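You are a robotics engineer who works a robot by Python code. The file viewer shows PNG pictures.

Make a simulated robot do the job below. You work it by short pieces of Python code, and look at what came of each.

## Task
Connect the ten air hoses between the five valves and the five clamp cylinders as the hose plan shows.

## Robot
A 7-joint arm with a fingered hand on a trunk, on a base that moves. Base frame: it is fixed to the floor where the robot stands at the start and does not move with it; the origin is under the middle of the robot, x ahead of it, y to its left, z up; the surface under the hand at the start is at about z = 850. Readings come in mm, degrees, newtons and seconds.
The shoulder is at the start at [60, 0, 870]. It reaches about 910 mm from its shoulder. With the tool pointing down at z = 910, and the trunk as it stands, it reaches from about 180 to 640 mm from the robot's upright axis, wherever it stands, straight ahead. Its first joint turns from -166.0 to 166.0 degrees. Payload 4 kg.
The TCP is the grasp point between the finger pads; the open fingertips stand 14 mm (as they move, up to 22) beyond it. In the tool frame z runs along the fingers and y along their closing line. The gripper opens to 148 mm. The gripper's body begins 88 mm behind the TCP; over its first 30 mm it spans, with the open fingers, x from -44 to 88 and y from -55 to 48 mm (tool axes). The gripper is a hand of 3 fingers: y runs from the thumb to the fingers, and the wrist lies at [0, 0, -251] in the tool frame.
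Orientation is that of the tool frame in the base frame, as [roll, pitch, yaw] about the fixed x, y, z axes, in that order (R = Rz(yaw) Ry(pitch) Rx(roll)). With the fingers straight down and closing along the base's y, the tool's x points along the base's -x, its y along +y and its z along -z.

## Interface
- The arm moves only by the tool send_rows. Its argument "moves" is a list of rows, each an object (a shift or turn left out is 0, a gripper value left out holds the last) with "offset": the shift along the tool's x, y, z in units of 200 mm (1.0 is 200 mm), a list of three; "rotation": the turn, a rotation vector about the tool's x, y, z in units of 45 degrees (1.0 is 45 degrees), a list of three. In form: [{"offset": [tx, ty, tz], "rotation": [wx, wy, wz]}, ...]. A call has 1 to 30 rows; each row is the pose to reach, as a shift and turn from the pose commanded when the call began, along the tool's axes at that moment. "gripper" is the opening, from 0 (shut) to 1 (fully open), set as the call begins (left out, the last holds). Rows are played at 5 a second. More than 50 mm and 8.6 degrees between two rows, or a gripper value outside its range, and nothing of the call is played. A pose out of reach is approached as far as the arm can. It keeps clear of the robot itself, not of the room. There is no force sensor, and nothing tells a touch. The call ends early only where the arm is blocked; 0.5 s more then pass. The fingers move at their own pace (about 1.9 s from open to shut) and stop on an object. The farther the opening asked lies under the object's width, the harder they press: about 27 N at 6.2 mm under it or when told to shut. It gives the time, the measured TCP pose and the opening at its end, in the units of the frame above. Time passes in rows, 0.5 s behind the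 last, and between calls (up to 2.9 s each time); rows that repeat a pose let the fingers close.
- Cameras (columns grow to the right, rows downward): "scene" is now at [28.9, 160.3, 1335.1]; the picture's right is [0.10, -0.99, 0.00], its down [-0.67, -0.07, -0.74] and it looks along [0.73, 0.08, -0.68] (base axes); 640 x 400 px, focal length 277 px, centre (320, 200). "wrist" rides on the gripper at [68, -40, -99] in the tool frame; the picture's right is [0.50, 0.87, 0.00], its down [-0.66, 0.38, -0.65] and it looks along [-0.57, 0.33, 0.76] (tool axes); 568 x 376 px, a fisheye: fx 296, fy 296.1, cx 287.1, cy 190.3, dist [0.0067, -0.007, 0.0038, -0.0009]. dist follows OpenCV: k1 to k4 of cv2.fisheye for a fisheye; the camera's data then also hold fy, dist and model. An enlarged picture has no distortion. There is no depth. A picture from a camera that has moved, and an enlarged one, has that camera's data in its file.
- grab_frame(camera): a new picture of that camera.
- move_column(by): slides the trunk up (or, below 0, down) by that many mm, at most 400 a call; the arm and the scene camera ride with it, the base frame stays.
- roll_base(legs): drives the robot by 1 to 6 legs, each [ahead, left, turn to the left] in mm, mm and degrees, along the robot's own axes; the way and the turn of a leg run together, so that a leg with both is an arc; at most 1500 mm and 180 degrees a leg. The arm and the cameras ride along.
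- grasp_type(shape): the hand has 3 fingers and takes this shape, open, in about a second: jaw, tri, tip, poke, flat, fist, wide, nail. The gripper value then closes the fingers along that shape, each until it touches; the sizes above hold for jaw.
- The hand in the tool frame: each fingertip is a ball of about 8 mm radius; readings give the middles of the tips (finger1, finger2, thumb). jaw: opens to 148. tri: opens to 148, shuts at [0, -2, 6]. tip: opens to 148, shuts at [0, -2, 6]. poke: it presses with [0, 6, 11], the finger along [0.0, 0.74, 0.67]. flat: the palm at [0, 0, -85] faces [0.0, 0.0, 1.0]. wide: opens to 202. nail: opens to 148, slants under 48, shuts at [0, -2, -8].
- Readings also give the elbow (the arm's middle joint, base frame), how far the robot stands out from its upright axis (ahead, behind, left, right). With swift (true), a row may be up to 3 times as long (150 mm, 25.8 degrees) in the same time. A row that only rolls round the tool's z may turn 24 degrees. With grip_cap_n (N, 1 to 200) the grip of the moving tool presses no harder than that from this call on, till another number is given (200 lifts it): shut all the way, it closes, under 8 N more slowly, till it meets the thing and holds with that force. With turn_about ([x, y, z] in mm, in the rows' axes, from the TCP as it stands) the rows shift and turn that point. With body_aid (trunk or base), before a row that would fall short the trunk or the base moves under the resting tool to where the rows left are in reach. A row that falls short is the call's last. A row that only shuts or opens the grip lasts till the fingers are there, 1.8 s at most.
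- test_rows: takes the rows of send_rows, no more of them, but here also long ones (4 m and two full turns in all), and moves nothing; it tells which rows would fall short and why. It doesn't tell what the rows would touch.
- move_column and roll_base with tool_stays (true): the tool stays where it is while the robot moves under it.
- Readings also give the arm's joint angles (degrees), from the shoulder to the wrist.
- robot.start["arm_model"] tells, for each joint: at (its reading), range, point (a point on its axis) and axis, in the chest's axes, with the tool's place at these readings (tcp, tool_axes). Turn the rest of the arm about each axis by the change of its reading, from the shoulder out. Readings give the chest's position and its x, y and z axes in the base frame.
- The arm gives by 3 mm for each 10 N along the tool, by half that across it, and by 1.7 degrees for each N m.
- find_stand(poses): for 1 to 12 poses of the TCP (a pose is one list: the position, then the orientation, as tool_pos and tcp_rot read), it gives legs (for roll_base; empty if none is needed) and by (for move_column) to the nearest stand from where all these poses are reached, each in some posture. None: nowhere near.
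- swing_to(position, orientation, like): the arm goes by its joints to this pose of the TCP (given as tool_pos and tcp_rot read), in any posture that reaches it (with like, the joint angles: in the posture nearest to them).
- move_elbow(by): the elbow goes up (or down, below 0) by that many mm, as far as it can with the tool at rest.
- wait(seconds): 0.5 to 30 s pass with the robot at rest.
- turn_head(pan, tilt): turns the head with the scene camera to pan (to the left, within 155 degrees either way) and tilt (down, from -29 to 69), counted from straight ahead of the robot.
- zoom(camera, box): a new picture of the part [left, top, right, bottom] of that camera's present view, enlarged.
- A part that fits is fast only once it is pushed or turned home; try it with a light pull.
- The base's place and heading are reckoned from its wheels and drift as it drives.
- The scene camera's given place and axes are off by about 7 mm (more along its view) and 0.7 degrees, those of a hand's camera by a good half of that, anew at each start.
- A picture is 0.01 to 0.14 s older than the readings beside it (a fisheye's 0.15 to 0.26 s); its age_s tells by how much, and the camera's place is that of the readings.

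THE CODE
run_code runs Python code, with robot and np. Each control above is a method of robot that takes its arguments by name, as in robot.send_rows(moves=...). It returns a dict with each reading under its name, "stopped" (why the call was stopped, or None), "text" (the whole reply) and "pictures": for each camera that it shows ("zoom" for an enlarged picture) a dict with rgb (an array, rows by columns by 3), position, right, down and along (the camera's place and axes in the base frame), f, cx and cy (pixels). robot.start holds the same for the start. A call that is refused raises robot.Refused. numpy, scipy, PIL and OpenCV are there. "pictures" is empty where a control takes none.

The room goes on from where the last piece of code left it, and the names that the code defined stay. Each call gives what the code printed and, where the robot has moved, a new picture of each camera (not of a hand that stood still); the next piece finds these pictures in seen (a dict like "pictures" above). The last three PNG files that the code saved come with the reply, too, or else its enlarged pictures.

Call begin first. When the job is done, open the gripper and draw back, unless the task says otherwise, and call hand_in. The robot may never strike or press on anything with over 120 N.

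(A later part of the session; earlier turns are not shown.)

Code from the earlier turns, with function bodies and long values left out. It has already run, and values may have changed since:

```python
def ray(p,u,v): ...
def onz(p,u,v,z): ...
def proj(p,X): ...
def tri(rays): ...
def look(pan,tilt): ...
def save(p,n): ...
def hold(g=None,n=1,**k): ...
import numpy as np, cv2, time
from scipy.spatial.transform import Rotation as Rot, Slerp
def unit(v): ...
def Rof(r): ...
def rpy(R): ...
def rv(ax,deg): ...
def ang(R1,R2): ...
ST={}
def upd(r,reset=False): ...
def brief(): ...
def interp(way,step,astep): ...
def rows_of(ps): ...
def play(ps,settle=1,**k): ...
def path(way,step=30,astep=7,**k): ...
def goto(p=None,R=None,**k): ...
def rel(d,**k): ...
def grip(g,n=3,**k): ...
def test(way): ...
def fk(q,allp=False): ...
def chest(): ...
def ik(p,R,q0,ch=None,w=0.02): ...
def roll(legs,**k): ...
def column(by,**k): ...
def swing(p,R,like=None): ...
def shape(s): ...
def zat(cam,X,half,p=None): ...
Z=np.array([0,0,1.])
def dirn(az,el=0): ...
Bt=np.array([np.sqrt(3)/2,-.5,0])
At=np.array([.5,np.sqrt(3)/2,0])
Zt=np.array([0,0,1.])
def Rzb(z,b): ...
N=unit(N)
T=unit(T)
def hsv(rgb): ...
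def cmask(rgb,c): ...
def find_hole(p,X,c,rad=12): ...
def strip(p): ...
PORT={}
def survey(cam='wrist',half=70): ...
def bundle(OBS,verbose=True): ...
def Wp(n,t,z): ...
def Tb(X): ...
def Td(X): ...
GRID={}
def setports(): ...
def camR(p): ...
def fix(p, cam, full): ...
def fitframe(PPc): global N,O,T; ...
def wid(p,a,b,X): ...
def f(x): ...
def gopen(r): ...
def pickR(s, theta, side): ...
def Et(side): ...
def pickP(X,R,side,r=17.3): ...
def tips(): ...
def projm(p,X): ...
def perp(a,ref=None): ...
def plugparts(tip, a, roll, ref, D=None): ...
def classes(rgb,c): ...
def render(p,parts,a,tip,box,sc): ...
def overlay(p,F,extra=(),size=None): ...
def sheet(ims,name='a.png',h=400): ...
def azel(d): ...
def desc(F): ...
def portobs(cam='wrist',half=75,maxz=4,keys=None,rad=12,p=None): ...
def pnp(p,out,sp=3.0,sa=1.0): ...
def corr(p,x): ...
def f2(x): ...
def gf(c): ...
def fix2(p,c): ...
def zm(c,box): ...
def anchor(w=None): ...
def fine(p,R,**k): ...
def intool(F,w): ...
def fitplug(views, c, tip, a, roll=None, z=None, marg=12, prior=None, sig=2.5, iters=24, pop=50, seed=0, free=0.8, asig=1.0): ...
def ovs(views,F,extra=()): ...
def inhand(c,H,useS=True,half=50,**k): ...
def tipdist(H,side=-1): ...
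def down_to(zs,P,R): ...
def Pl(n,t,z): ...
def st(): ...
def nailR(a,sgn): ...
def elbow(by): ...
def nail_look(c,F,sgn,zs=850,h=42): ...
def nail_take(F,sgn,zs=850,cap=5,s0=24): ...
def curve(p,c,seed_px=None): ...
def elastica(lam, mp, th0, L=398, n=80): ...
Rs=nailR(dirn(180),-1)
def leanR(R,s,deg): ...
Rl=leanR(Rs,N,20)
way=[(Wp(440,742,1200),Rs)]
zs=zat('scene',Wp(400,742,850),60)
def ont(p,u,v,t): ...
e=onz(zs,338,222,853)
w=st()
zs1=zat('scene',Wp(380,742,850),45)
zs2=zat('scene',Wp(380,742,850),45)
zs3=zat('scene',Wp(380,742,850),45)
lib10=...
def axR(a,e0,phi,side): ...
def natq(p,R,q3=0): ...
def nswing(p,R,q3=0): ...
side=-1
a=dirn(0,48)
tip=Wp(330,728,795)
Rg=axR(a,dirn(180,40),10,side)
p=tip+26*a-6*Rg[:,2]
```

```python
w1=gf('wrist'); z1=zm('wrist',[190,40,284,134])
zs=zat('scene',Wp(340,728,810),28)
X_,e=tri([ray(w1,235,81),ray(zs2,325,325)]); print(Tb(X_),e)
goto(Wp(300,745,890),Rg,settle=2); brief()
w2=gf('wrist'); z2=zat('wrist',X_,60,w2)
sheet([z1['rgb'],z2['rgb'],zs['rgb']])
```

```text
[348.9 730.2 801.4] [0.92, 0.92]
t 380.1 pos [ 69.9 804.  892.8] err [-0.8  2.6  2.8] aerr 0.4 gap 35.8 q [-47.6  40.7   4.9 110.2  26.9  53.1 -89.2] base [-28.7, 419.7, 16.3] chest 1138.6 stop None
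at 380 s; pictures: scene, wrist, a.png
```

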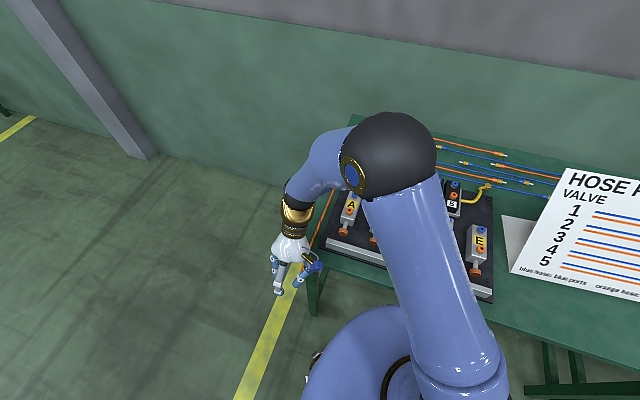

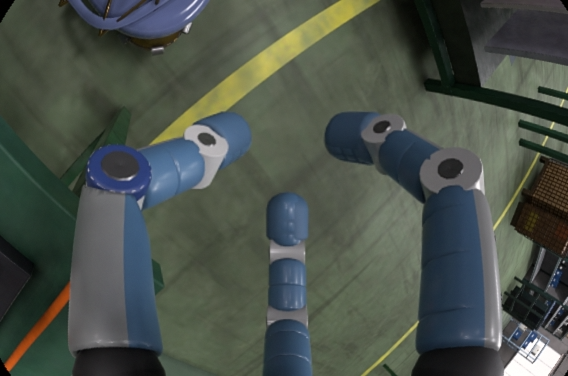

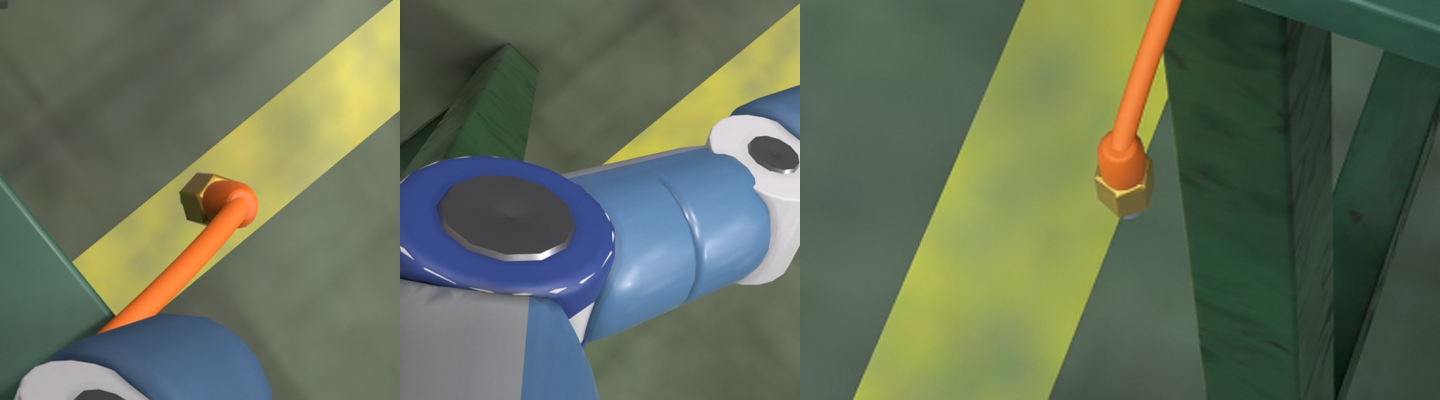

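```python
F=fitplug([z1,zs],'o',X_-23*dirn(0,82),dirn(0,82),iters=35); print(desc(F)); ims=ovs([z1,zs],F)
Rg=axR(dirn(0,84),dirn(180),0,side)
C=F['tip']+26*F['a']; goto(C-6*Rg[:,2]-42*N+25*Z,Rg,settle=2); w=anchor(); brief()
z2=zat('wrist',C,60,w); zs=zat('scene',C,28)
sheet(ims+[overlay(z2,F),overlay(zs,F)],h=300)
```

```text
tip [324.4 716.  796.3] hosedir az,el [33.7 34.1] score 642
t 381.4 pos [ 76.6 788.  843.2] err [-0.2  0.6 -0.2] aerr 0.1 gap 35.7 q [-65.5  36.2  -3.1 125.5  19.4  22.2 -75.3] base [-28.7, 419.7, 16.3] chest 1138.5 stop None
at 381 s; pictures: scene, wrist, a.png
```

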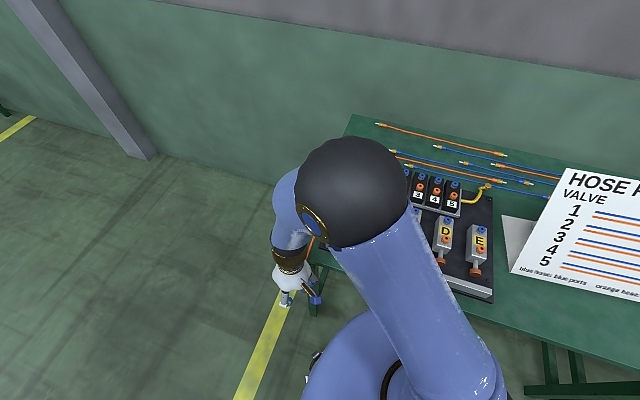

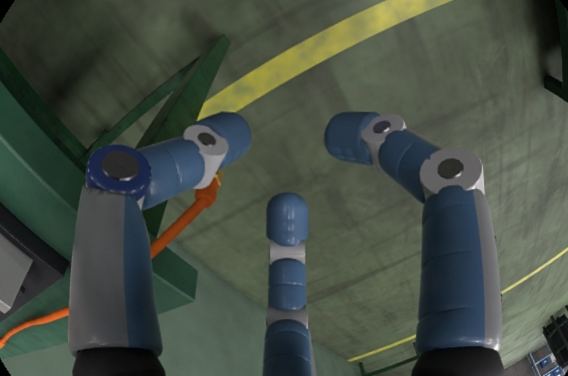

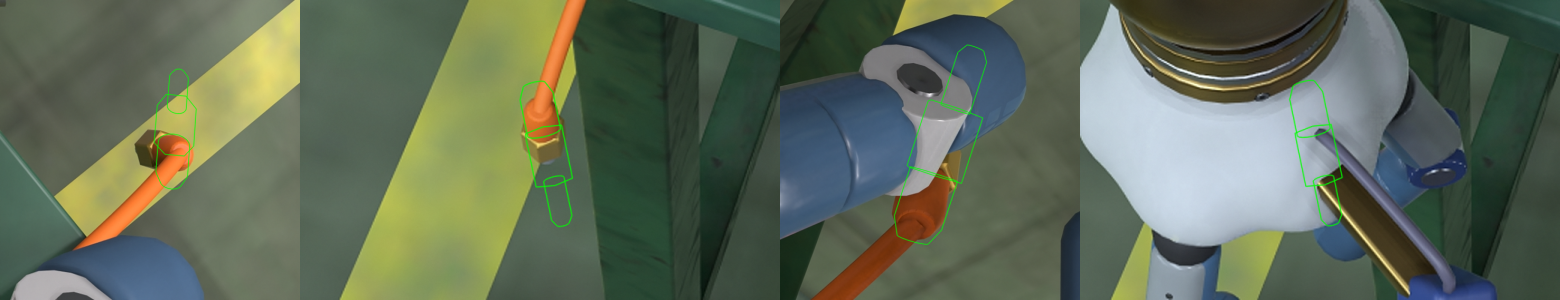

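```python
Xc,e=tri([ray(z1,341,291),ray(z2,261,432)]); print(Tb(Xc),e)
a=dirn(0,80); F=dict(tip=Xc-47*a,a=a)
C=F['tip']+26*F['a']; goto(C-6*Rg[:,2]-26*N+14*Z,Rg,settle=2,step=10); w=anchor(); brief()
z3=zat('wrist',C,60,w)
def near(F0,sp=4,sa=10):
    m0=F0['tip']+28*F0['a']; a0=unit(F0['a'])
    return lambda t,a: 6*(np.sum((t+28*a-m0)**2)/sp**2+np.degrees(np.arccos(min(1,a@a0)))**2/sa**2)
F=fitplug([z3],'o',F['tip'],F['a'],prior=near(F,3,10),sig=1.5); print(desc(F))
sheet([overlay(z3,F),overlay(z2,F),overlay(z1,F)])
```

```text
[349.4 731.2 829.2] [0.71, 0.71]
t 382.5 pos [ 94.1 793.  828.1] err [-0.3  0.4  0.7] aerr 0.1 gap 35.7 q [-62.4  39.7  -2.4 122.9  18.7  21.6 -77.8] base [-28.7, 419.7, 16.3] chest 1138.5 stop None
tip [347.5 730.  783.2] hosedir az,el [31.5 88.3] score 224
at 383 s; pictures: scene, wrist, a.png
```

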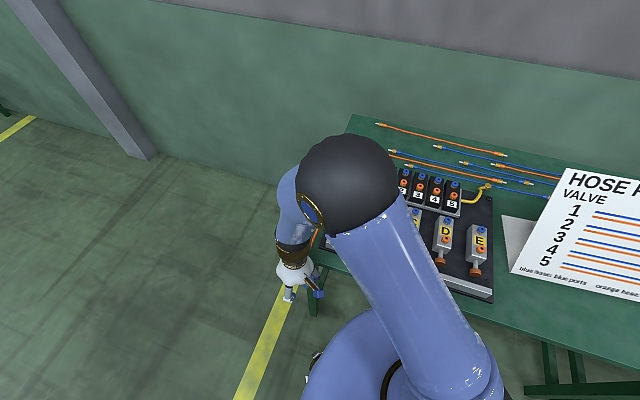

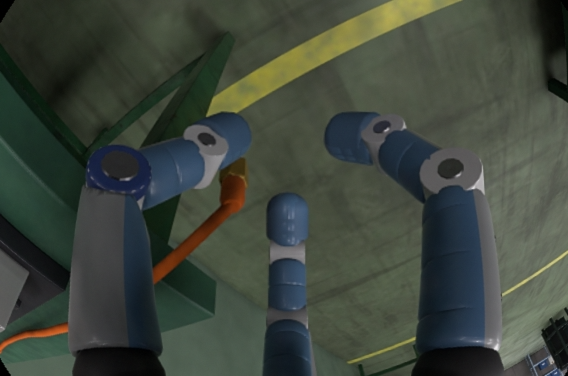

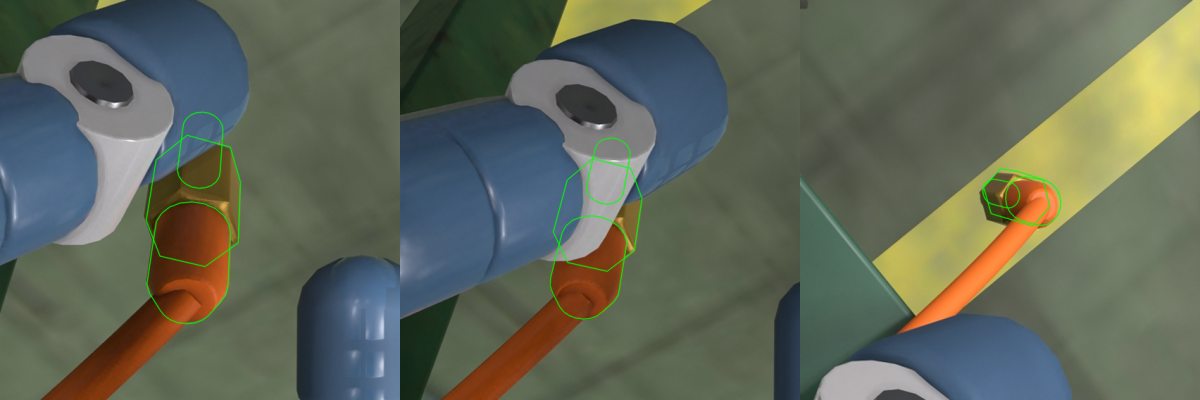

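```python
Rg=axR(Z,dirn(180),0,side); C=F['tip']+26*F['a']
goto(C-6*Rg[:,2]-10*N,Rg,settle=1,step=8); goto(C-6*Rg[:,2],Rg,settle=2,step=5); w=anchor()
z3=zat('wrist',C,55,w); F=fitplug([z3],'o',F['tip'],F['a'],prior=near(F,2,6),sig=1.5); print(desc(F),intool(F,w)); ims=[overlay(z3,F)]
C=F['tip']+26*F['a']; goto(C-6*Rg[:,2],Rg,settle=1,step=5)
grip(0,8,grip_cap_n=8); w=st()
H=(np.array([0,0,32.]),-Zt)
def inhand(c,H,useS=False,half=50,sp=2.5,sa=8,**k):
    w=gf('wrist'); t=w['toolp']+w['toolR']@H[0]; a=w['toolR']@H[1]
    V=[zat('wrist',t+18*a,half,w)]
    if useS: V.append(zat('scene',t+18*a,28))
    F=fitplug(V,c,t,a,prior=near(dict(tip=t,a=a),sp,sa),sig=1.5,**k); H=intool(F,w)
    print(desc(F),'| in tool',H[0],np.round(H[1],3).tolist(),'phi %.1f'%np.degrees(np.arccos(-H[1][2])))
    return F,H,V
Fh,H,V=inhand('o',H); print(tipdist(H)); ims+=ovs(V,Fh)
grip(0,8,grip_cap_n=20); w=st()
Fh,H,V=inhand('o',H); print(tipdist(H)); ims+=ovs(V,Fh); sheet(ims)
```

```text
tip [347.  730.1 783.8] hosedir az,el [36.6 87.8] score 339 (array([ 0.5,  0.4, 32.4]), array([-0.,  0., -1.]))
gap 9.5 r [10.7 13.7 10.9] z [5.6 4.8 5.3] tcp [348.6 730.9 814. ] err [ 0.8  0.2 -1.8]
tip [345.4 731.  783.1] hosedir az,el [34.6 84.5] score 185 | in tool [ 2.8  1.7 30.9] [-0.101, 0.008, -0.995] phi 5.8
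s [24.6 27.5 25.7] up [ 9.4 -7.8 -6.5] lat [ -1.7  10.4 -11.1] d [ 9.6 13.  12.8]
gap 9.4 r [12.2 13.  10. ] z [5.1 5.3 4.4] tcp [348.6 730.9 814. ] err [ 0.8  0.2 -1.8]
tip [339.4 729.  784. ] hosedir az,el [29.7 74.3] score 185 | in tool [ 9.   3.  29.9] [-0.275, -0.0, -0.961] phi 16.0
s [23.4 29.4 27. ] up [ 8.7 -9.8 -8. ] lat [ -2.3   9.1 -10.3] d [ 9.  13.4 13.1]
at 390 s; pictures: scene, wrist, a.png
```

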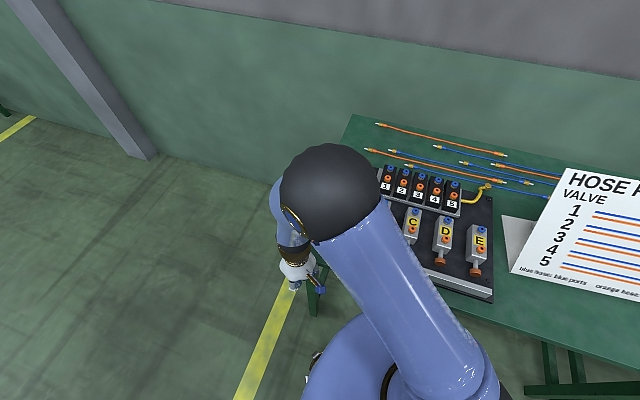

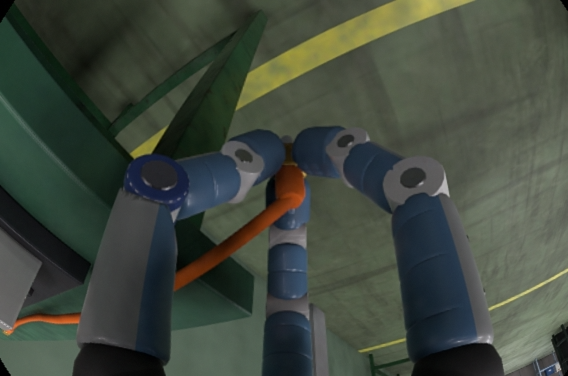

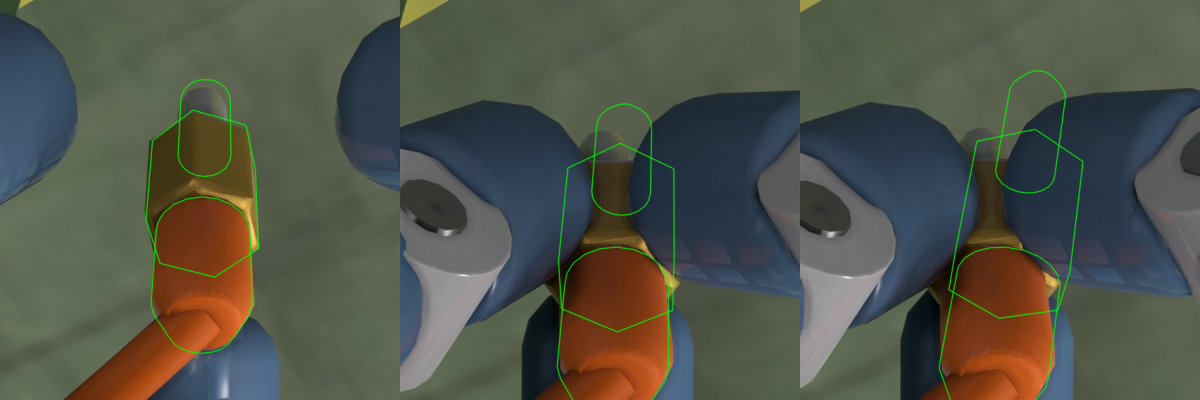

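```python
path([(Wp(348,731,900),None),(Wp(450,731,1000),None),(Wp(560,731,1150),None)],step=15); w=st(); brief()
z1=zm('wrist',[237,115,337,215]); A=look(25,45); zs=zat('scene',Wp(620,731,1050),90,A)
sheet([z1['rgb'],zs['rgb']],h=500)
```

```text
gap 9.8 r [10.7 13.  10. ] z [5.  5.3 4.4] tcp [ 559.7  730.3 1150.4] err [-0.3 -0.7  0.4]
t 395.9 pos [ 322.8  862.5 1150.4] err [-0.9 -0.3  0.4] aerr 0.4 gap 9.8 q [-51.7  29.  -19.6  71.6   9.7  80.7 -87.3] base [-28.7, 419.7, 16.3] chest 1138.8 stop None
at 397 s; pictures: scene, wrist, a.png
```

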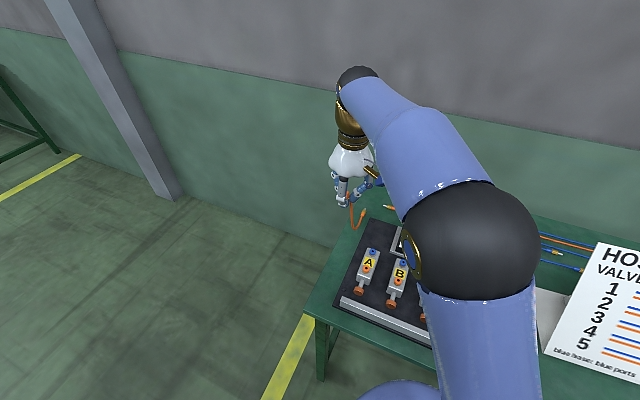

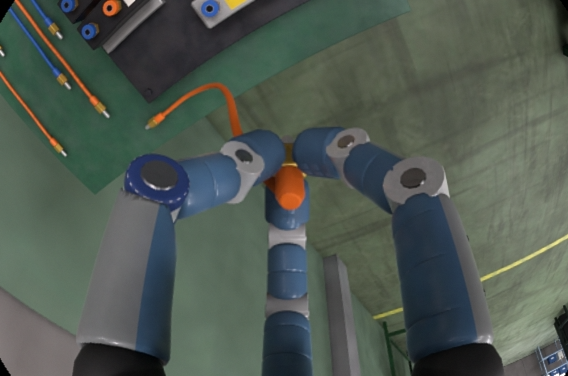

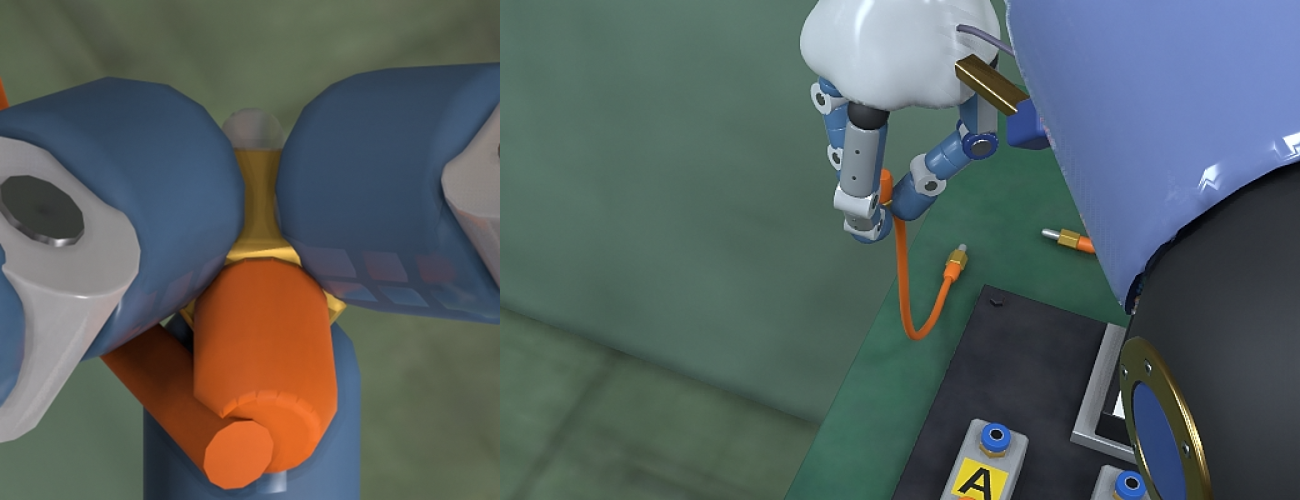

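```python
from scipy.special import ellipk,ellipe,ellipj
from scipy.optimize import brentq
import itertools
PAIR={'1':'B','2':'D','3':'A','4':'E','5':'C'}
HO=[v+c for v in '12345' for c in 'ob']
def loop(h,sd,L=398):
    A_,B_=GRID[h][:2],GRID[PAIR[h[0]]+h[1]][:2]; d=np.linalg.norm(B_-A_); u=(B_-A_)/d; v=np.array([u[1],-u[0]])*sd
    m=brentq(lambda m:2*ellipe(m)/ellipk(m)-1-d/L,1e-4,0.82); K=ellipk(m); s=np.linspace(0,1,80)
    th=2*np.arcsin(np.sqrt(m)*ellipj(K*(1-2*s),m)[0]); x=np.r_[0,np.cumsum(np.cos((th[1:]+th[:-1])/2))]*L/79; y=np.r_[0,np.cumsum(np.sin((th[1:]+th[:-1])/2))]*L/79
    return A_+x[:,None]*u+y[:,None]*v
DD={}
for h in HO:
    for sd in (1,-1):
        P=loop(h,sd); DD[h,sd]={k:np.linalg.norm(P-GRID[k][:2],axis=1).min() for k in GRID if k not in (h,PAIR[h[0]]+h[1])}
        print(h,'left' if sd==1 else 'right',P[40].round(),{k:int(v) for k,v in DD[h,sd].items() if v<40})
def pc(d): return np.exp(-(d/22)**2)
from functools import lru_cache
@lru_cache(None)
def best(rem):
    if not rem: return 0,()
    out=[]
    for h in rem:
        r=tuple(x for x in rem if x!=h); ks=[k for x in r for k in (x,PAIR[x[0]]+x[1])]
        c,sd=min((sum(pc(DD[h,sd][k]) for k in ks),sd) for sd in (1,-1)); b=best(r); out.append((c+b[0],((h,sd,round(c,2)),)+b[1]))
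    return min(out)
print(best(tuple(HO)))
for h0 in ('1o','2o','3o','4o','5o'):
    r=tuple(x for x in HO if x!=h0); ks=[k for x in r for k in (x,PAIR[x[0]]+x[1])]
    print(h0,min((round(sum(pc(DD[h0,sd][k]) for k in ks),2),sd) for sd in (1,-1)),best(r))
```

```text
1o left [614. 722.] {'Ao': 3}
1o right [634. 412.] {'2o': 6, '2b': 38, '3o': 1, 'Co': 7, '4o': 23, 'Db': 32}
1b left [666. 724.] {'Ab': 10}
1b right [688. 410.] {'2b': 10, '3b': 8, 'Cb': 2, '4o': 9, '4b': 16, '5o': 39}
2o left [527. 560.] {'1o': 38, 'Bo': 10, 'Bb': 17}
2o right [722. 342.] {'2b': 37, '3o': 27, '3b': 12, '4b': 2, 'Db': 39, '5o': 34, '5b': 4}
2b left [573. 556.] {'1o': 12, '1b': 38, '2o': 28, 'Bo': 23, 'Bb': 15, 'Co': 5}
2b right [783. 345.] {'3b': 32}
3o left [729. 655.] {'1b': 3, 'Ab': 25, '2o': 27, '2b': 12, '3b': 37}
3o right [520. 473.] {'Co': 18, 'Cb': 33}
3b left [790. 651.] {'2b': 31}
3b right [566. 477.] {'Bo': 5, '3o': 19, 'Co': 18, 'Cb': 24, '4o': 27}
4o left [530. 469.] {'3o': 35, 'Co': 8, 'Cb': 14}
4o right [718. 242.] {'4b': 37, '5o': 27, '5b': 12}
4b left [576. 465.] {'3o': 7, '3b': 36, 'Co': 25, 'Cb': 12, '4o': 31, 'Do': 6}
4b right [780. 246.] {'5b': 31}
5o left [705. 551.] {'1o': 18, '2o': 23, '2b': 14, 'Bb': 15, '3b': 5, '4o': 24, '4b': 16, '5b': 38}
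5o right [543. 296.] {'Do': 38, 'Eo': 1, 'Eb': 6}
5b left [767. 549.] {'1o': 13, '1b': 14, '2o': 34, '2b': 31, '4b': 29}
5b right [588. 299.] {'Do': 12, '5o': 37, 'Eo': 33, 'Eb': 4}
(np.float64(0.835714620113905), (('4b', -1, np.float64(0.15)), ('2b', -1, np.float64(0.18)), ('3b', 1, np.float64(0.02)), ('1b', 1, np.float64(0.02)), ('3o', 1, np.float64(0.22)), ('1o', 1, np.float64(0.01)), ('2o', 1, np.float64(0.02)), ('5b', 1, np.float64(0.02)), ('4o', -1, np.float64(0.22)), ('5o', -1, 0)))
1o (np.float64(0.99), 1) (np.float64(0.605183093565474), (('4b', -1, np.float64(0.15)), ('2b', -1, np.float64(0.18)), ('3b', 1, np.float64(0.02)), ('1b', 1, np.float64(0.0)), ('2o', 1, np.float64(0.02)), ('3o', 1, np.float64(0.01)), ('5b', 1, np.float64(0.02)), ('4o', -1, np.float64(0.22)), ('5o', -1, 0)))
2o (np.float64(1.41), 1) (np.float64(0.5918352211684914), (('4b', -1, np.float64(0.15)), ('2b', -1, np.float64(0.16)), ('3b', 1, np.float64(0.02)), ('1b', 1, np.float64(0.02)), ('3o', 1, np.float64(0.02)), ('1o', 1, np.float64(0.0)), ('5b', 1, np.float64(0.02)), ('4o', -1, np.float64(0.22)), ('5o', -1, 0)))
3o (np.float64(0.63), -1) (np.float64(0.5951325008798547), (('4b', -1, np.float64(0.15)), ('2b', -1, np.float64(0.18)), ('3b', 1, np.float64(0.0)), ('1o', 1, np.float64(0.02)), ('1b', 1, np.float64(0.0)), ('2o', 1, np.float64(0.02)), ('5b', 1, np.float64(0.02)), ('4o', -1, np.float64(0.22)), ('5o', -1, 0)))
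4o (np.float64(1.01), -1) (np.float64(0.49523381671033306), (('4b', -1, np.float64(0.13)), ('5o', -1, np.float64(0.06)), ('3o', -1, np.float64(0.14)), ('3b', 1, np.float64(0.12)), ('1o', 1, np.float64(0.02)), ('1b', 1, np.float64(0.01)), ('2o', 1, np.float64(0.02)), ('2b', 1, np.float64(0.0)), ('5b', -1, 0)))
5o (np.float64(1.98), -1) (np.float64(0.46637471536861286), (('3o', -1, np.float64(0.15)), ('4b', -1, np.float64(0.15)), ('3b', 1, np.float64(0.12)), ('1o', 1, np.float64(0.02)), ('1b', 1, np.float64(0.01)), ('2o', 1, np.float64(0.02)), ('2b', 1, np.float64(0.0)), ('5b', 1, np.float64(0.0)), ('4o', -1, 0)))
at 397 s; pictures: none, as the robot has not moved
```

```python
def Rv(baz): return Rzb(-Z,dirn(baz))
way=[(Wp(500,720,1280),Rv(240)),(Wp(450,680,1365),Rv(240)),(Wp(420,640,1365),Rv(150)),(Wp(410,580,1365),Rv(45))]
print(test(way))
path(way,step=18,astep=6); brief(); w=st()
A=look(0,42)
H=(np.array([0,0,32.]),-Zt); t=w['toolp']+w['toolR']@H[0]
z1=zat('wrist',t+22*Z,55,w); zs=zat('scene',t+22*Z,40,A)
F=dict(tip=t,a=Z); sheet([overlay(z1,F),overlay(zs,F)],h=500)
```

```text
would fall short: row 4 (row 4: joint 6, 7 at its end (1 is at the shoulder); short by 11.0 mm and 45.0 degrees; another posture of the arm reaches the last pose; with body_aid the robot looks for a place from which the rows are in reach)
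fingertips at the last pose, as now bent (base frame): [[234.0, 675.0, 1359.0], [218.0, 664.0, 1359.0], [218.0, 684.0, 1359.0]]
t 407.6 pos [ 223.4  675.6 1363.5] err [-0.1  0.6 -1.5] aerr 0.2 gap 9.8 q [-69.9  -5.  -31.   75.5  -2.6 108.7 112.7] base [-28.7, 419.7, 16.3] chest 1138.4 stop None
gap 9.8 r [10.7 13.  10. ] z [5.  5.3 4.4] tcp [ 410.5  580.8 1363.5] err [ 0.5  0.8 -1.5]
at 412 s; pictures: scene, wrist, a.png
```

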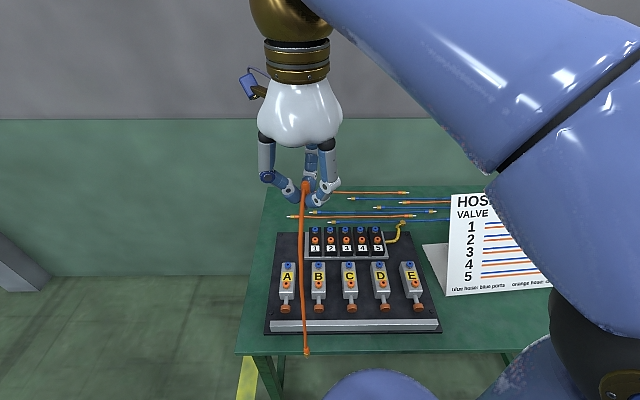

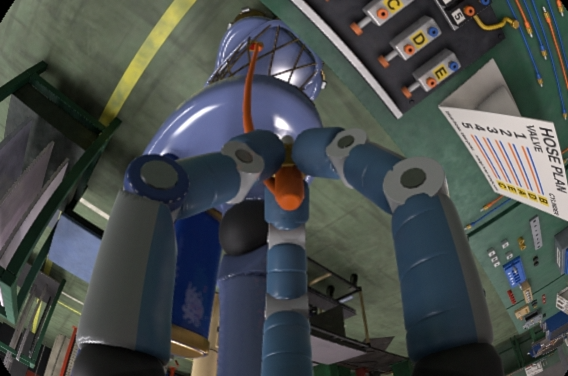

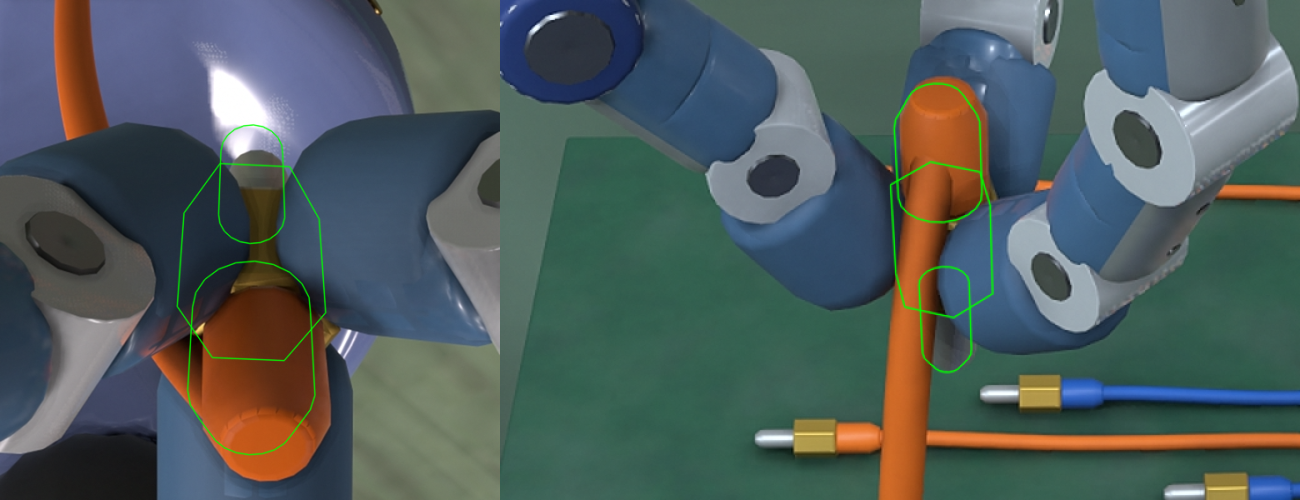

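```python
k1=568/500;k2=400/500
def tl(X,w): return w['toolR'].T@(X-w['toolp'])
Xc,e1=tri([ray(z1,268*k1,447*k1),ray(zs,440*k2,98*k2)]); Xt,e2=tri([ray(z1,255*k1,168*k1),ray(zs,448*k2,355*k2)])
print(tl(Xc,w),e1,tl(Xt,w),e2,np.linalg.norm(Xc-Xt))
H=(tl(Xt,w),unit(tl(Xc,w)-tl(Xt,w))); print(H[0],H[1].round(3).tolist(),tipdist(H))
Xt2,e=tri([ray(A,307,356),ray(w,257,45)]); print('tail',Tb(Xt2),e)
print('carriage',[Tb(onz(w,u,v,z)) for u,v in [(300,85),(262,75)] for z in (850,900)], Tb(onz(A,375,371,850)),Tb(onz(A,375,371,900)))
```

```text
[ -0.6   1.1 -16.2] [0.84, 0.84] [-1.3  0.6 29.3] [0.69, 0.69] 45.475247507661216
[-1.3  0.6 29.3] [0.014, 0.012, -1.0] s [24.5 23.9 24.8] up [11.1 -6.8 -4.6] lat [-1.5  9.6 -9.9] d [11.2 11.8 10.9]
tail [346.3 585.1 956.9] [1.11, 1.11]
carriage [array([320.8, 448.7, 850. ]), array([332.4, 463.9, 900. ]), array([279.7, 522.6, 850. ]), array([294.7, 531.7, 900. ])] [348.1 423.2 850. ] [333.5 432.2 900. ]
at 412 s; pictures: none, as the robot has not moved
```

```python
def Pfor(X,R,H): return X-R@H[0]
def Rfor(baz,H):
    R=Rv(baz); a=R@H[1]; ax=np.cross(a,Z); return Rot.from_rotvec(ax/max(np.linalg.norm(ax),1e-9)*np.arcsin(np.linalg.norm(ax))).as_matrix()@R
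K='3o'; Ri=Rfor(45,H)
way=[(Wp(425,580,1215),Ri),(Wp(520,545,1165),Ri),(Wp(620,505,1085),Ri),(Wp(680,482,1010),Ri),(Pfor(PORT[K]+25*Z,Ri,H),Ri)]
path(way,step=15,settle=2); brief(); w=anchor()
A=look(0,50)
w,out=portobs(half=70,maxz=3); x,e=pnp(w,out); print(list(out),x,e)
z1=corr(zat('wrist',PORT[K]+20*Z,50,w),x); zs=zat('scene',PORT[K]+25*Z,30,A)
F=dict(tip=w['toolp']+x[:3]+w['toolR']@H[0],a=w['toolR']@H[1]); print(Tb(F['tip']))
sheet([overlay(z1,F,[PORT[K]]),overlay(zs,F,[PORT[K]])],h=500)
```

```text
t 425.5 pos [536.3 658.7 969.3] err [-0.6  0.8 -1. ] aerr 0.2 gap 9.8 q [-27.9  46.6 -32.6  80.1  26.   59.7  65.4] base [-28.7, 419.7, 16.3] chest 1138.9 stop None
['3o', '4b', 'Do', 'Eb'] [-1.1  0.3  0.4  0.  -0.1  0.1] 0.047230153696749336
[704.5 473.3 939.9]
at 427 s; pictures: scene, wrist, a.png
```

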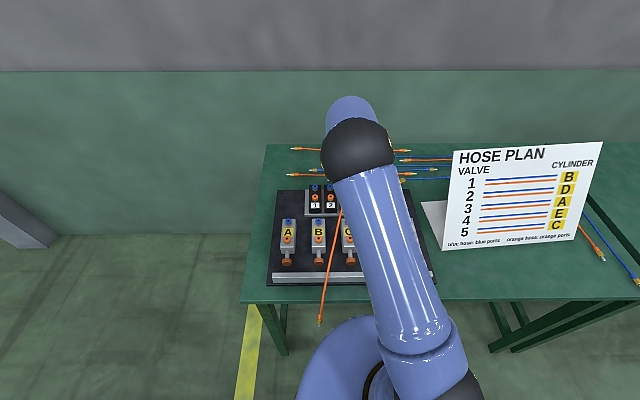

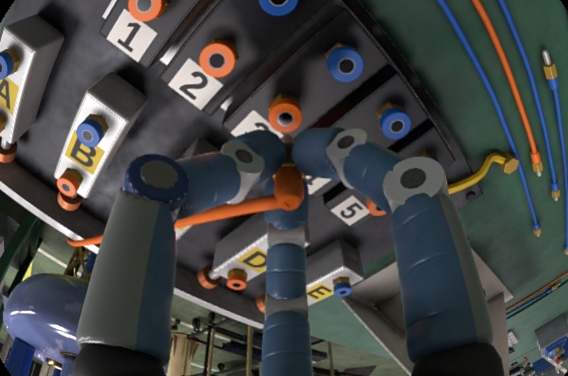

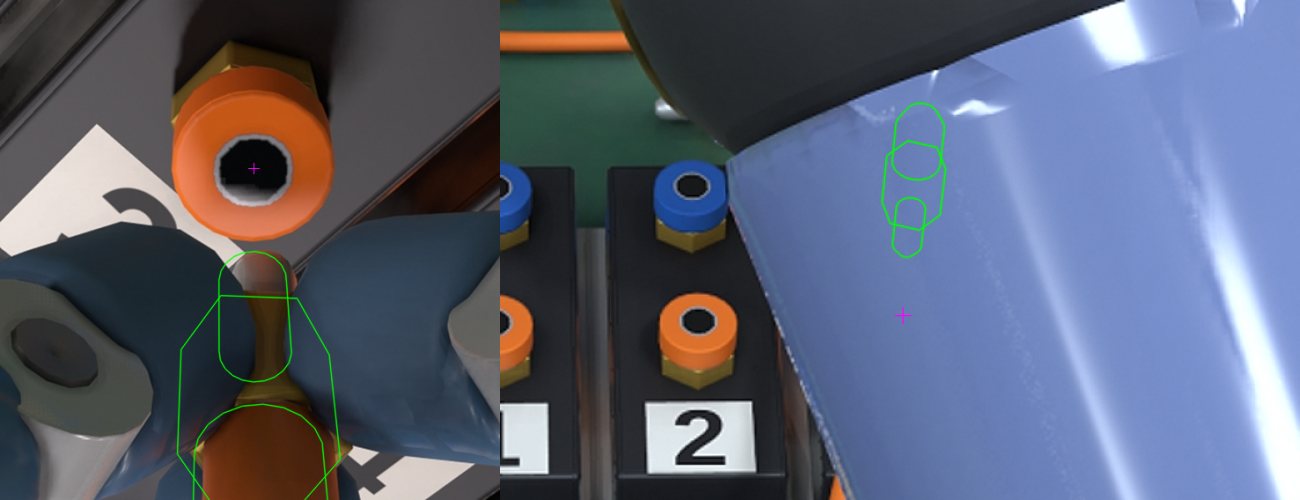

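```python
Xc_=H[0]+45*H[1]+0.2*At; H=(H[0]+1.05*At,unit(Xc_-H[0]-1.05*At)); Ri=Rfor(45,H)
def locport(K,show=None,hz=None):
    # returns wrist pic corrected so that the seen target hole lies on its ray, and the tool's true place
    w=gf('wrist'); z=zat('wrist',PORT[K]+6*Z,47,w); h=find_hole(z,PORT[K],K[1],6)
    return w,z,h
ST['cp']=ST['cp']+x[:3]
goto(Pfor(PORT[K]+12*Z,Ri,H),Ri,step=5,settle=2)
w,out=portobs(half=70,maxz=4); x,e=pnp(w,out,sp=1,sa=0.15); print(list(out),x,e)
tipw=w['toolp']+x[:3]+w['toolR']@H[0]; print('tip-port',Td(tipw-PORT[K]))
za_=corr(zat('wrist',PORT[K]+10*Z,47,w),x); ims=[overlay(za_,dict(tip=tipw,a=w['toolR']@H[1]),[PORT[K]])]
rel(PORT[K]+3*Z-tipw,step=5,settle=2)
w,out=portobs(half=70,maxz=4); x,e=pnp(w,out,sp=1,sa=0.15); print(list(out),x,e)
tipw=w['toolp']+x[:3]+w['toolR']@H[0]; print('tip-port',Td(tipw-PORT[K]))
za_=corr(zat('wrist',PORT[K]+10*Z,47,w),x); ims+=[overlay(za_,dict(tip=tipw,a=w['toolR']@H[1]),[PORT[K]]),za_['rgb']]
sheet(ims,h=500)
```

```text
['Do', 'Eb'] [-0.3  0.7 -0.6  0.1 -0.  -0.1] 0.003960888075205029
tip-port [ 2.1 -0.3 12.1]
['Do', 'Eb'] [-0.3 -0.5 -0.3  0.   0.  -0. ] 0.009965903038396784
tip-port [0.2 0.8 3.3]
at 429 s; pictures: scene, wrist, a.png
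```

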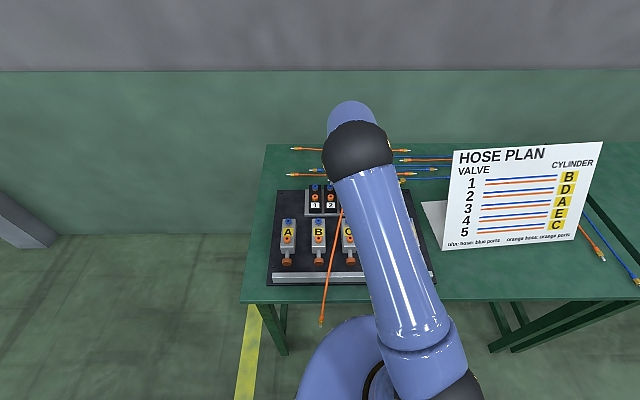

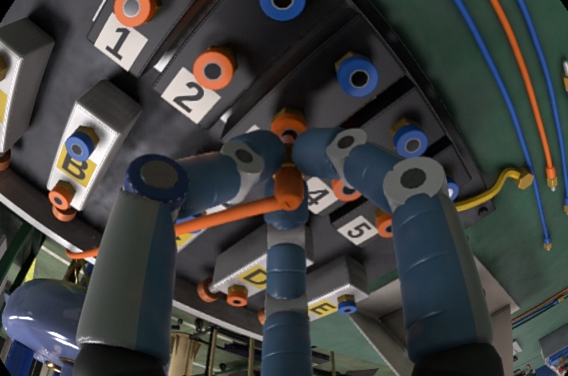

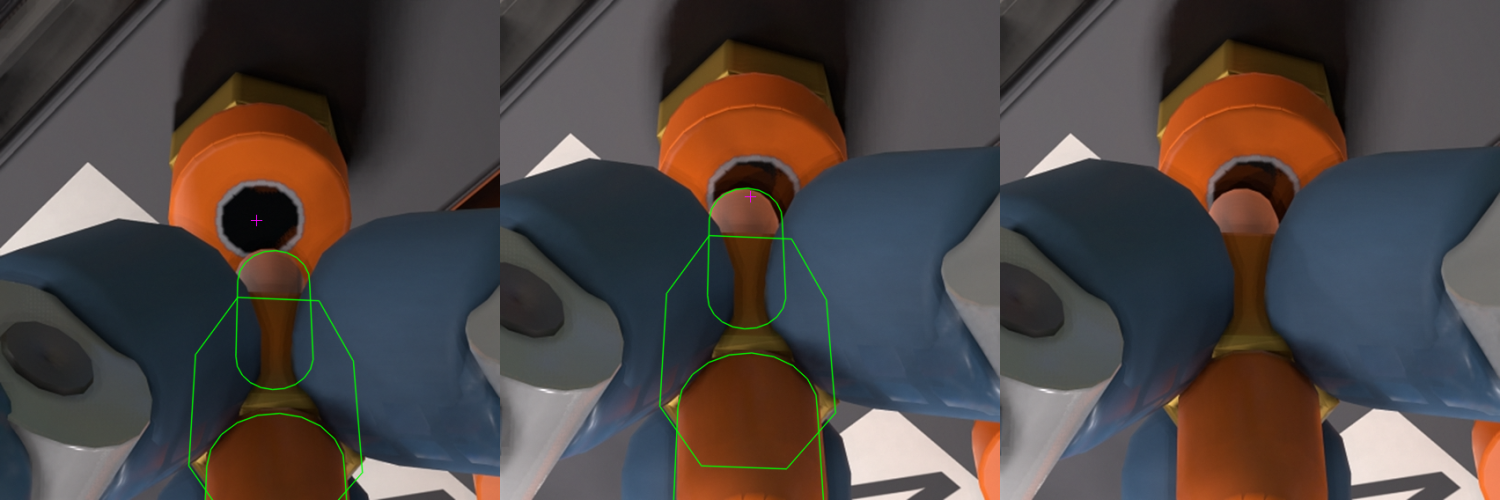

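```python
rel(0.7*ST['cR']@At-0.3*ST['cR']@Bt,step=3)
z0=ST['cp'][2]; w=gf('wrist'); e0=w['toolp']-ST['cp']; print(e0)
ims=[]
for d in (6,10,14,17,19,21):
    goto(np.r_[ST['cp'][:2],z0-d],step=2,settle=2); w=gf('wrist'); e=w['toolp']-ST['cp']
    tipw=w['toolp']+w['toolR']@H[0]
    print(d,'err',Td(e),'tip depth %.1f'%(916-tipw[2]),'gap',ST['r']['finger_gap'],np.array(ST['r']['fingertips']).ravel())
    ims.append(zm('wrist',[240,105,334,199])['rgb'])
    if e[2]-e0[2]>5: break
save(np.vstack([np.hstack([cv2.resize(i,(380,380)) for i in (ims+ims[-1:]*6)[j:j+3]]) for j in (0,3)]),'a.png')
```

```text
[1.5 1.5 0.6]
6 err [1.2 0.1 0.3] tip depth 2.8 gap 9.8 [  9.4   5.1   5.  -10.8   6.2   5.3   0.1 -10.    4.4]
10 err [2.  0.3 0.9] tip depth 6.2 gap 9.9 [  9.4   5.1   5.  -10.8   6.2   5.3   0.1 -10.    4.4]
14 err [1.9 0.4 3.6] tip depth 7.5 gap 9.9 [  9.4   5.1   5.  -10.7   5.8   4.8   0.1 -10.    4.4]
17 err [ 2.8 -0.3  4.4] tip depth 9.6 gap 10.3 [  9.4   5.1   5.  -10.7   5.8   4.8   0.1 -10.    4.4]
19 err [1.8 0.1 5.4] tip depth 10.7 gap 10.6 [  9.4   5.1   5.  -10.7   5.8   4.8   0.1 -10.    4.4]
21 err [ 2.2 -0.1  5.9] tip depth 12.1 gap 10.6 [  9.4   5.1   5.  -10.7   5.8   4.8   0.1 -10.    4.4]
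at 434 s; pictures: scene, wrist, a.png
```

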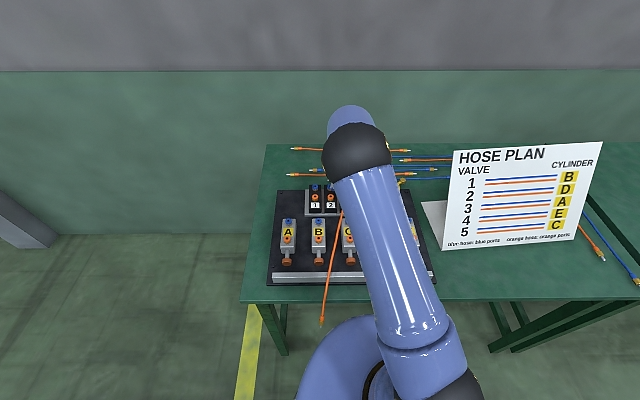

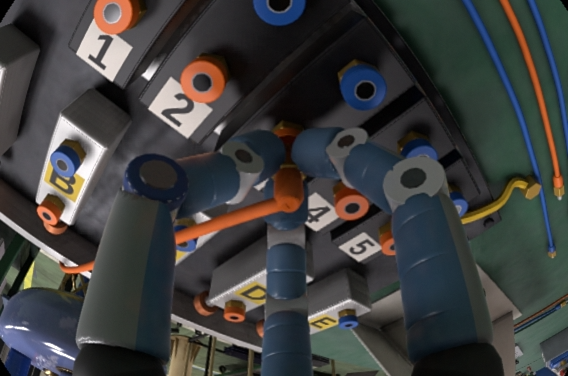

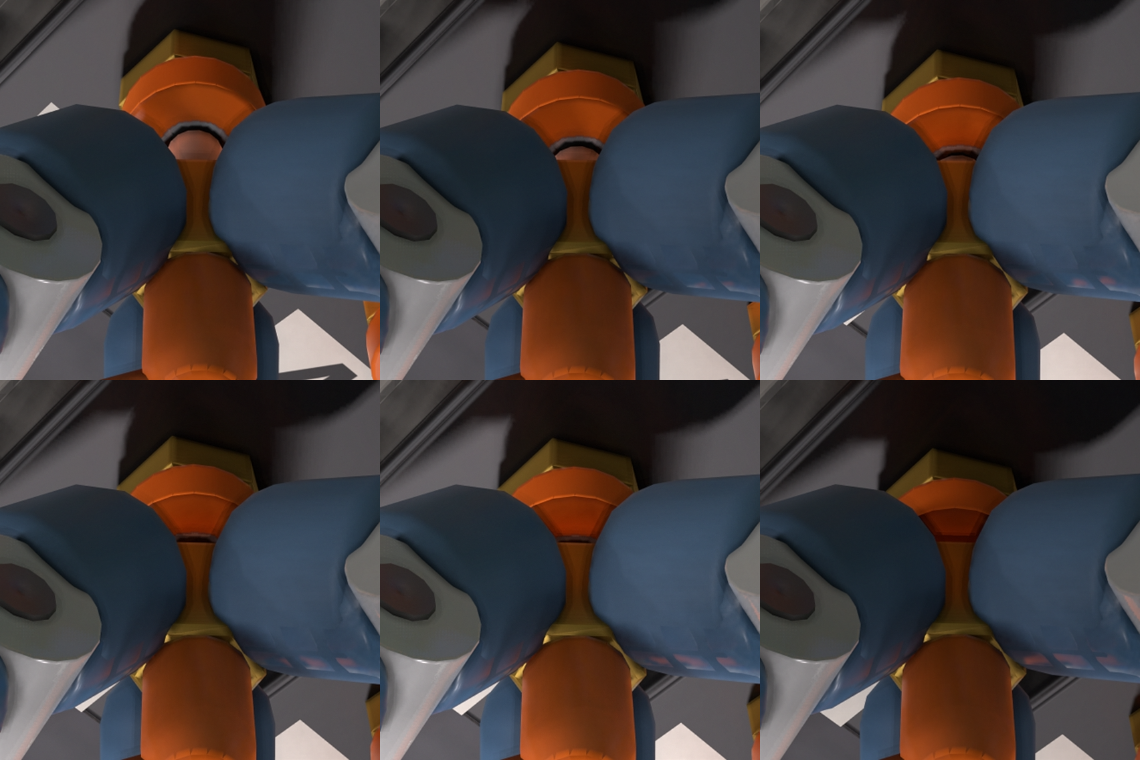

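```python
ims=[]
def step_to(d):
    goto(np.r_[ST['cp'][:2],z0-d],step=2,settle=2); w=gf('wrist'); e=w['toolp']-ST['cp']
    tipw=w['toolp']+w['toolR']@H[0]
    print(d,'err',Td(e),'tip depth %.1f'%(916-tipw[2]),'gap',ST['r']['finger_gap'])
    ims.append(zm('wrist',[240,105,334,199])['rgb'])
for d in (23,25,27,18,15,13): step_to(d)
save(np.vstack([np.hstack([cv2.resize(i,(380,380)) for i in ims[j:j+3]]) for j in (0,3)]),'a.png')
```

```text
23 err [2.3 0.  6. ] tip depth 14.0 gap 10.7
25 err [2.4 0.1 7.6] tip depth 14.5 gap 10.7
27 err [ 1.9 -0.4  9. ] tip depth 15.1 gap 10.9
18 err [2.1 0.6 2. ] tip depth 13.1 gap 10.9
15 err [ 1.3 -0.6 -1.4] tip depth 13.4 gap 10.5
13 err [ 1.5 -0.8 -3.2] tip depth 13.2 gap 10.3
at 440 s; pictures: scene, wrist, a.png
```

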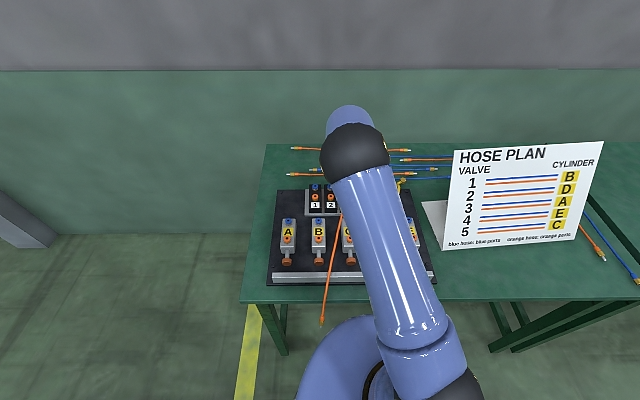

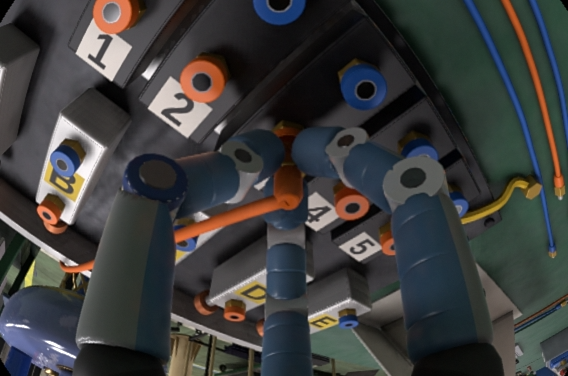

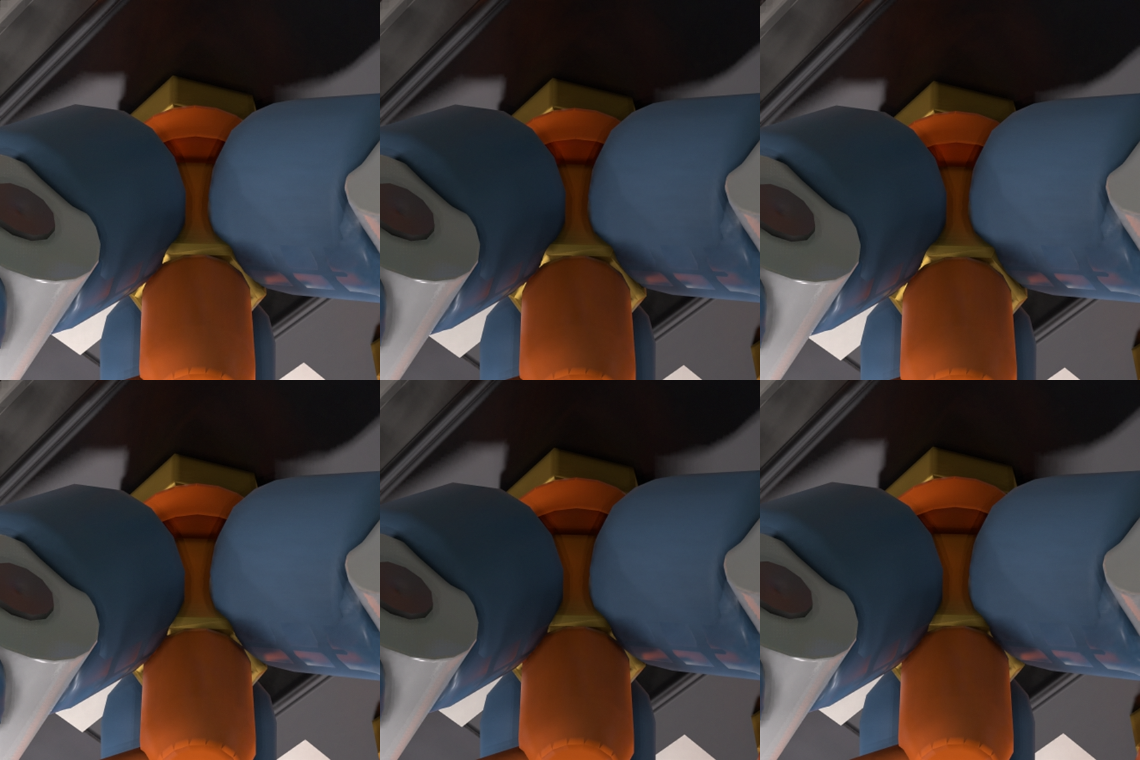

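```python
goto(np.r_[ST['cp'][:2],z0-17],step=2); grip(gopen(21),4); rel([0,0,70],step=10); brief()
goto(Wp(600,560,1050),Rv(150)); 
nswing(Wp(560,520,1030),Rv(200),q3=25)
w=gf('wrist'); A=gf('scene')
zw=zat('wrist',PORT['3o']+15*Z,47,w); zs=zat('scene',PORT['3o']+15*Z,27,A); zt=zat('scene',Wp(345,570,830),45,A)
sheet([zw['rgb'],zs['rgb'],zt['rgb']])
```

```text
t 444.0 pos [ 535.5  657.1 1002.1] err [ 0.7 -0.1  0.9] aerr 0.2 gap 27.3 q [-27.6  44.5 -33.6  77.3  25.6  65.4  65.5] base [-28.7, 419.7, 16.3] chest 1137.3 stop None
like [  5.3  19.5  25.7 109.4 -10.4  53.4 -55.1] 0.0
t 449.1 pos [ 384.9  660.7 1029.5] err [0. 0. 0.] aerr 0.0 gap 27.3 q [  5.4  19.4  25.7 109.4 -10.4  53.3 -55.3] base [-28.7, 419.7, 16.3] chest 1138.3 stop None
at 449 s; pictures: scene, wrist, a.png
```

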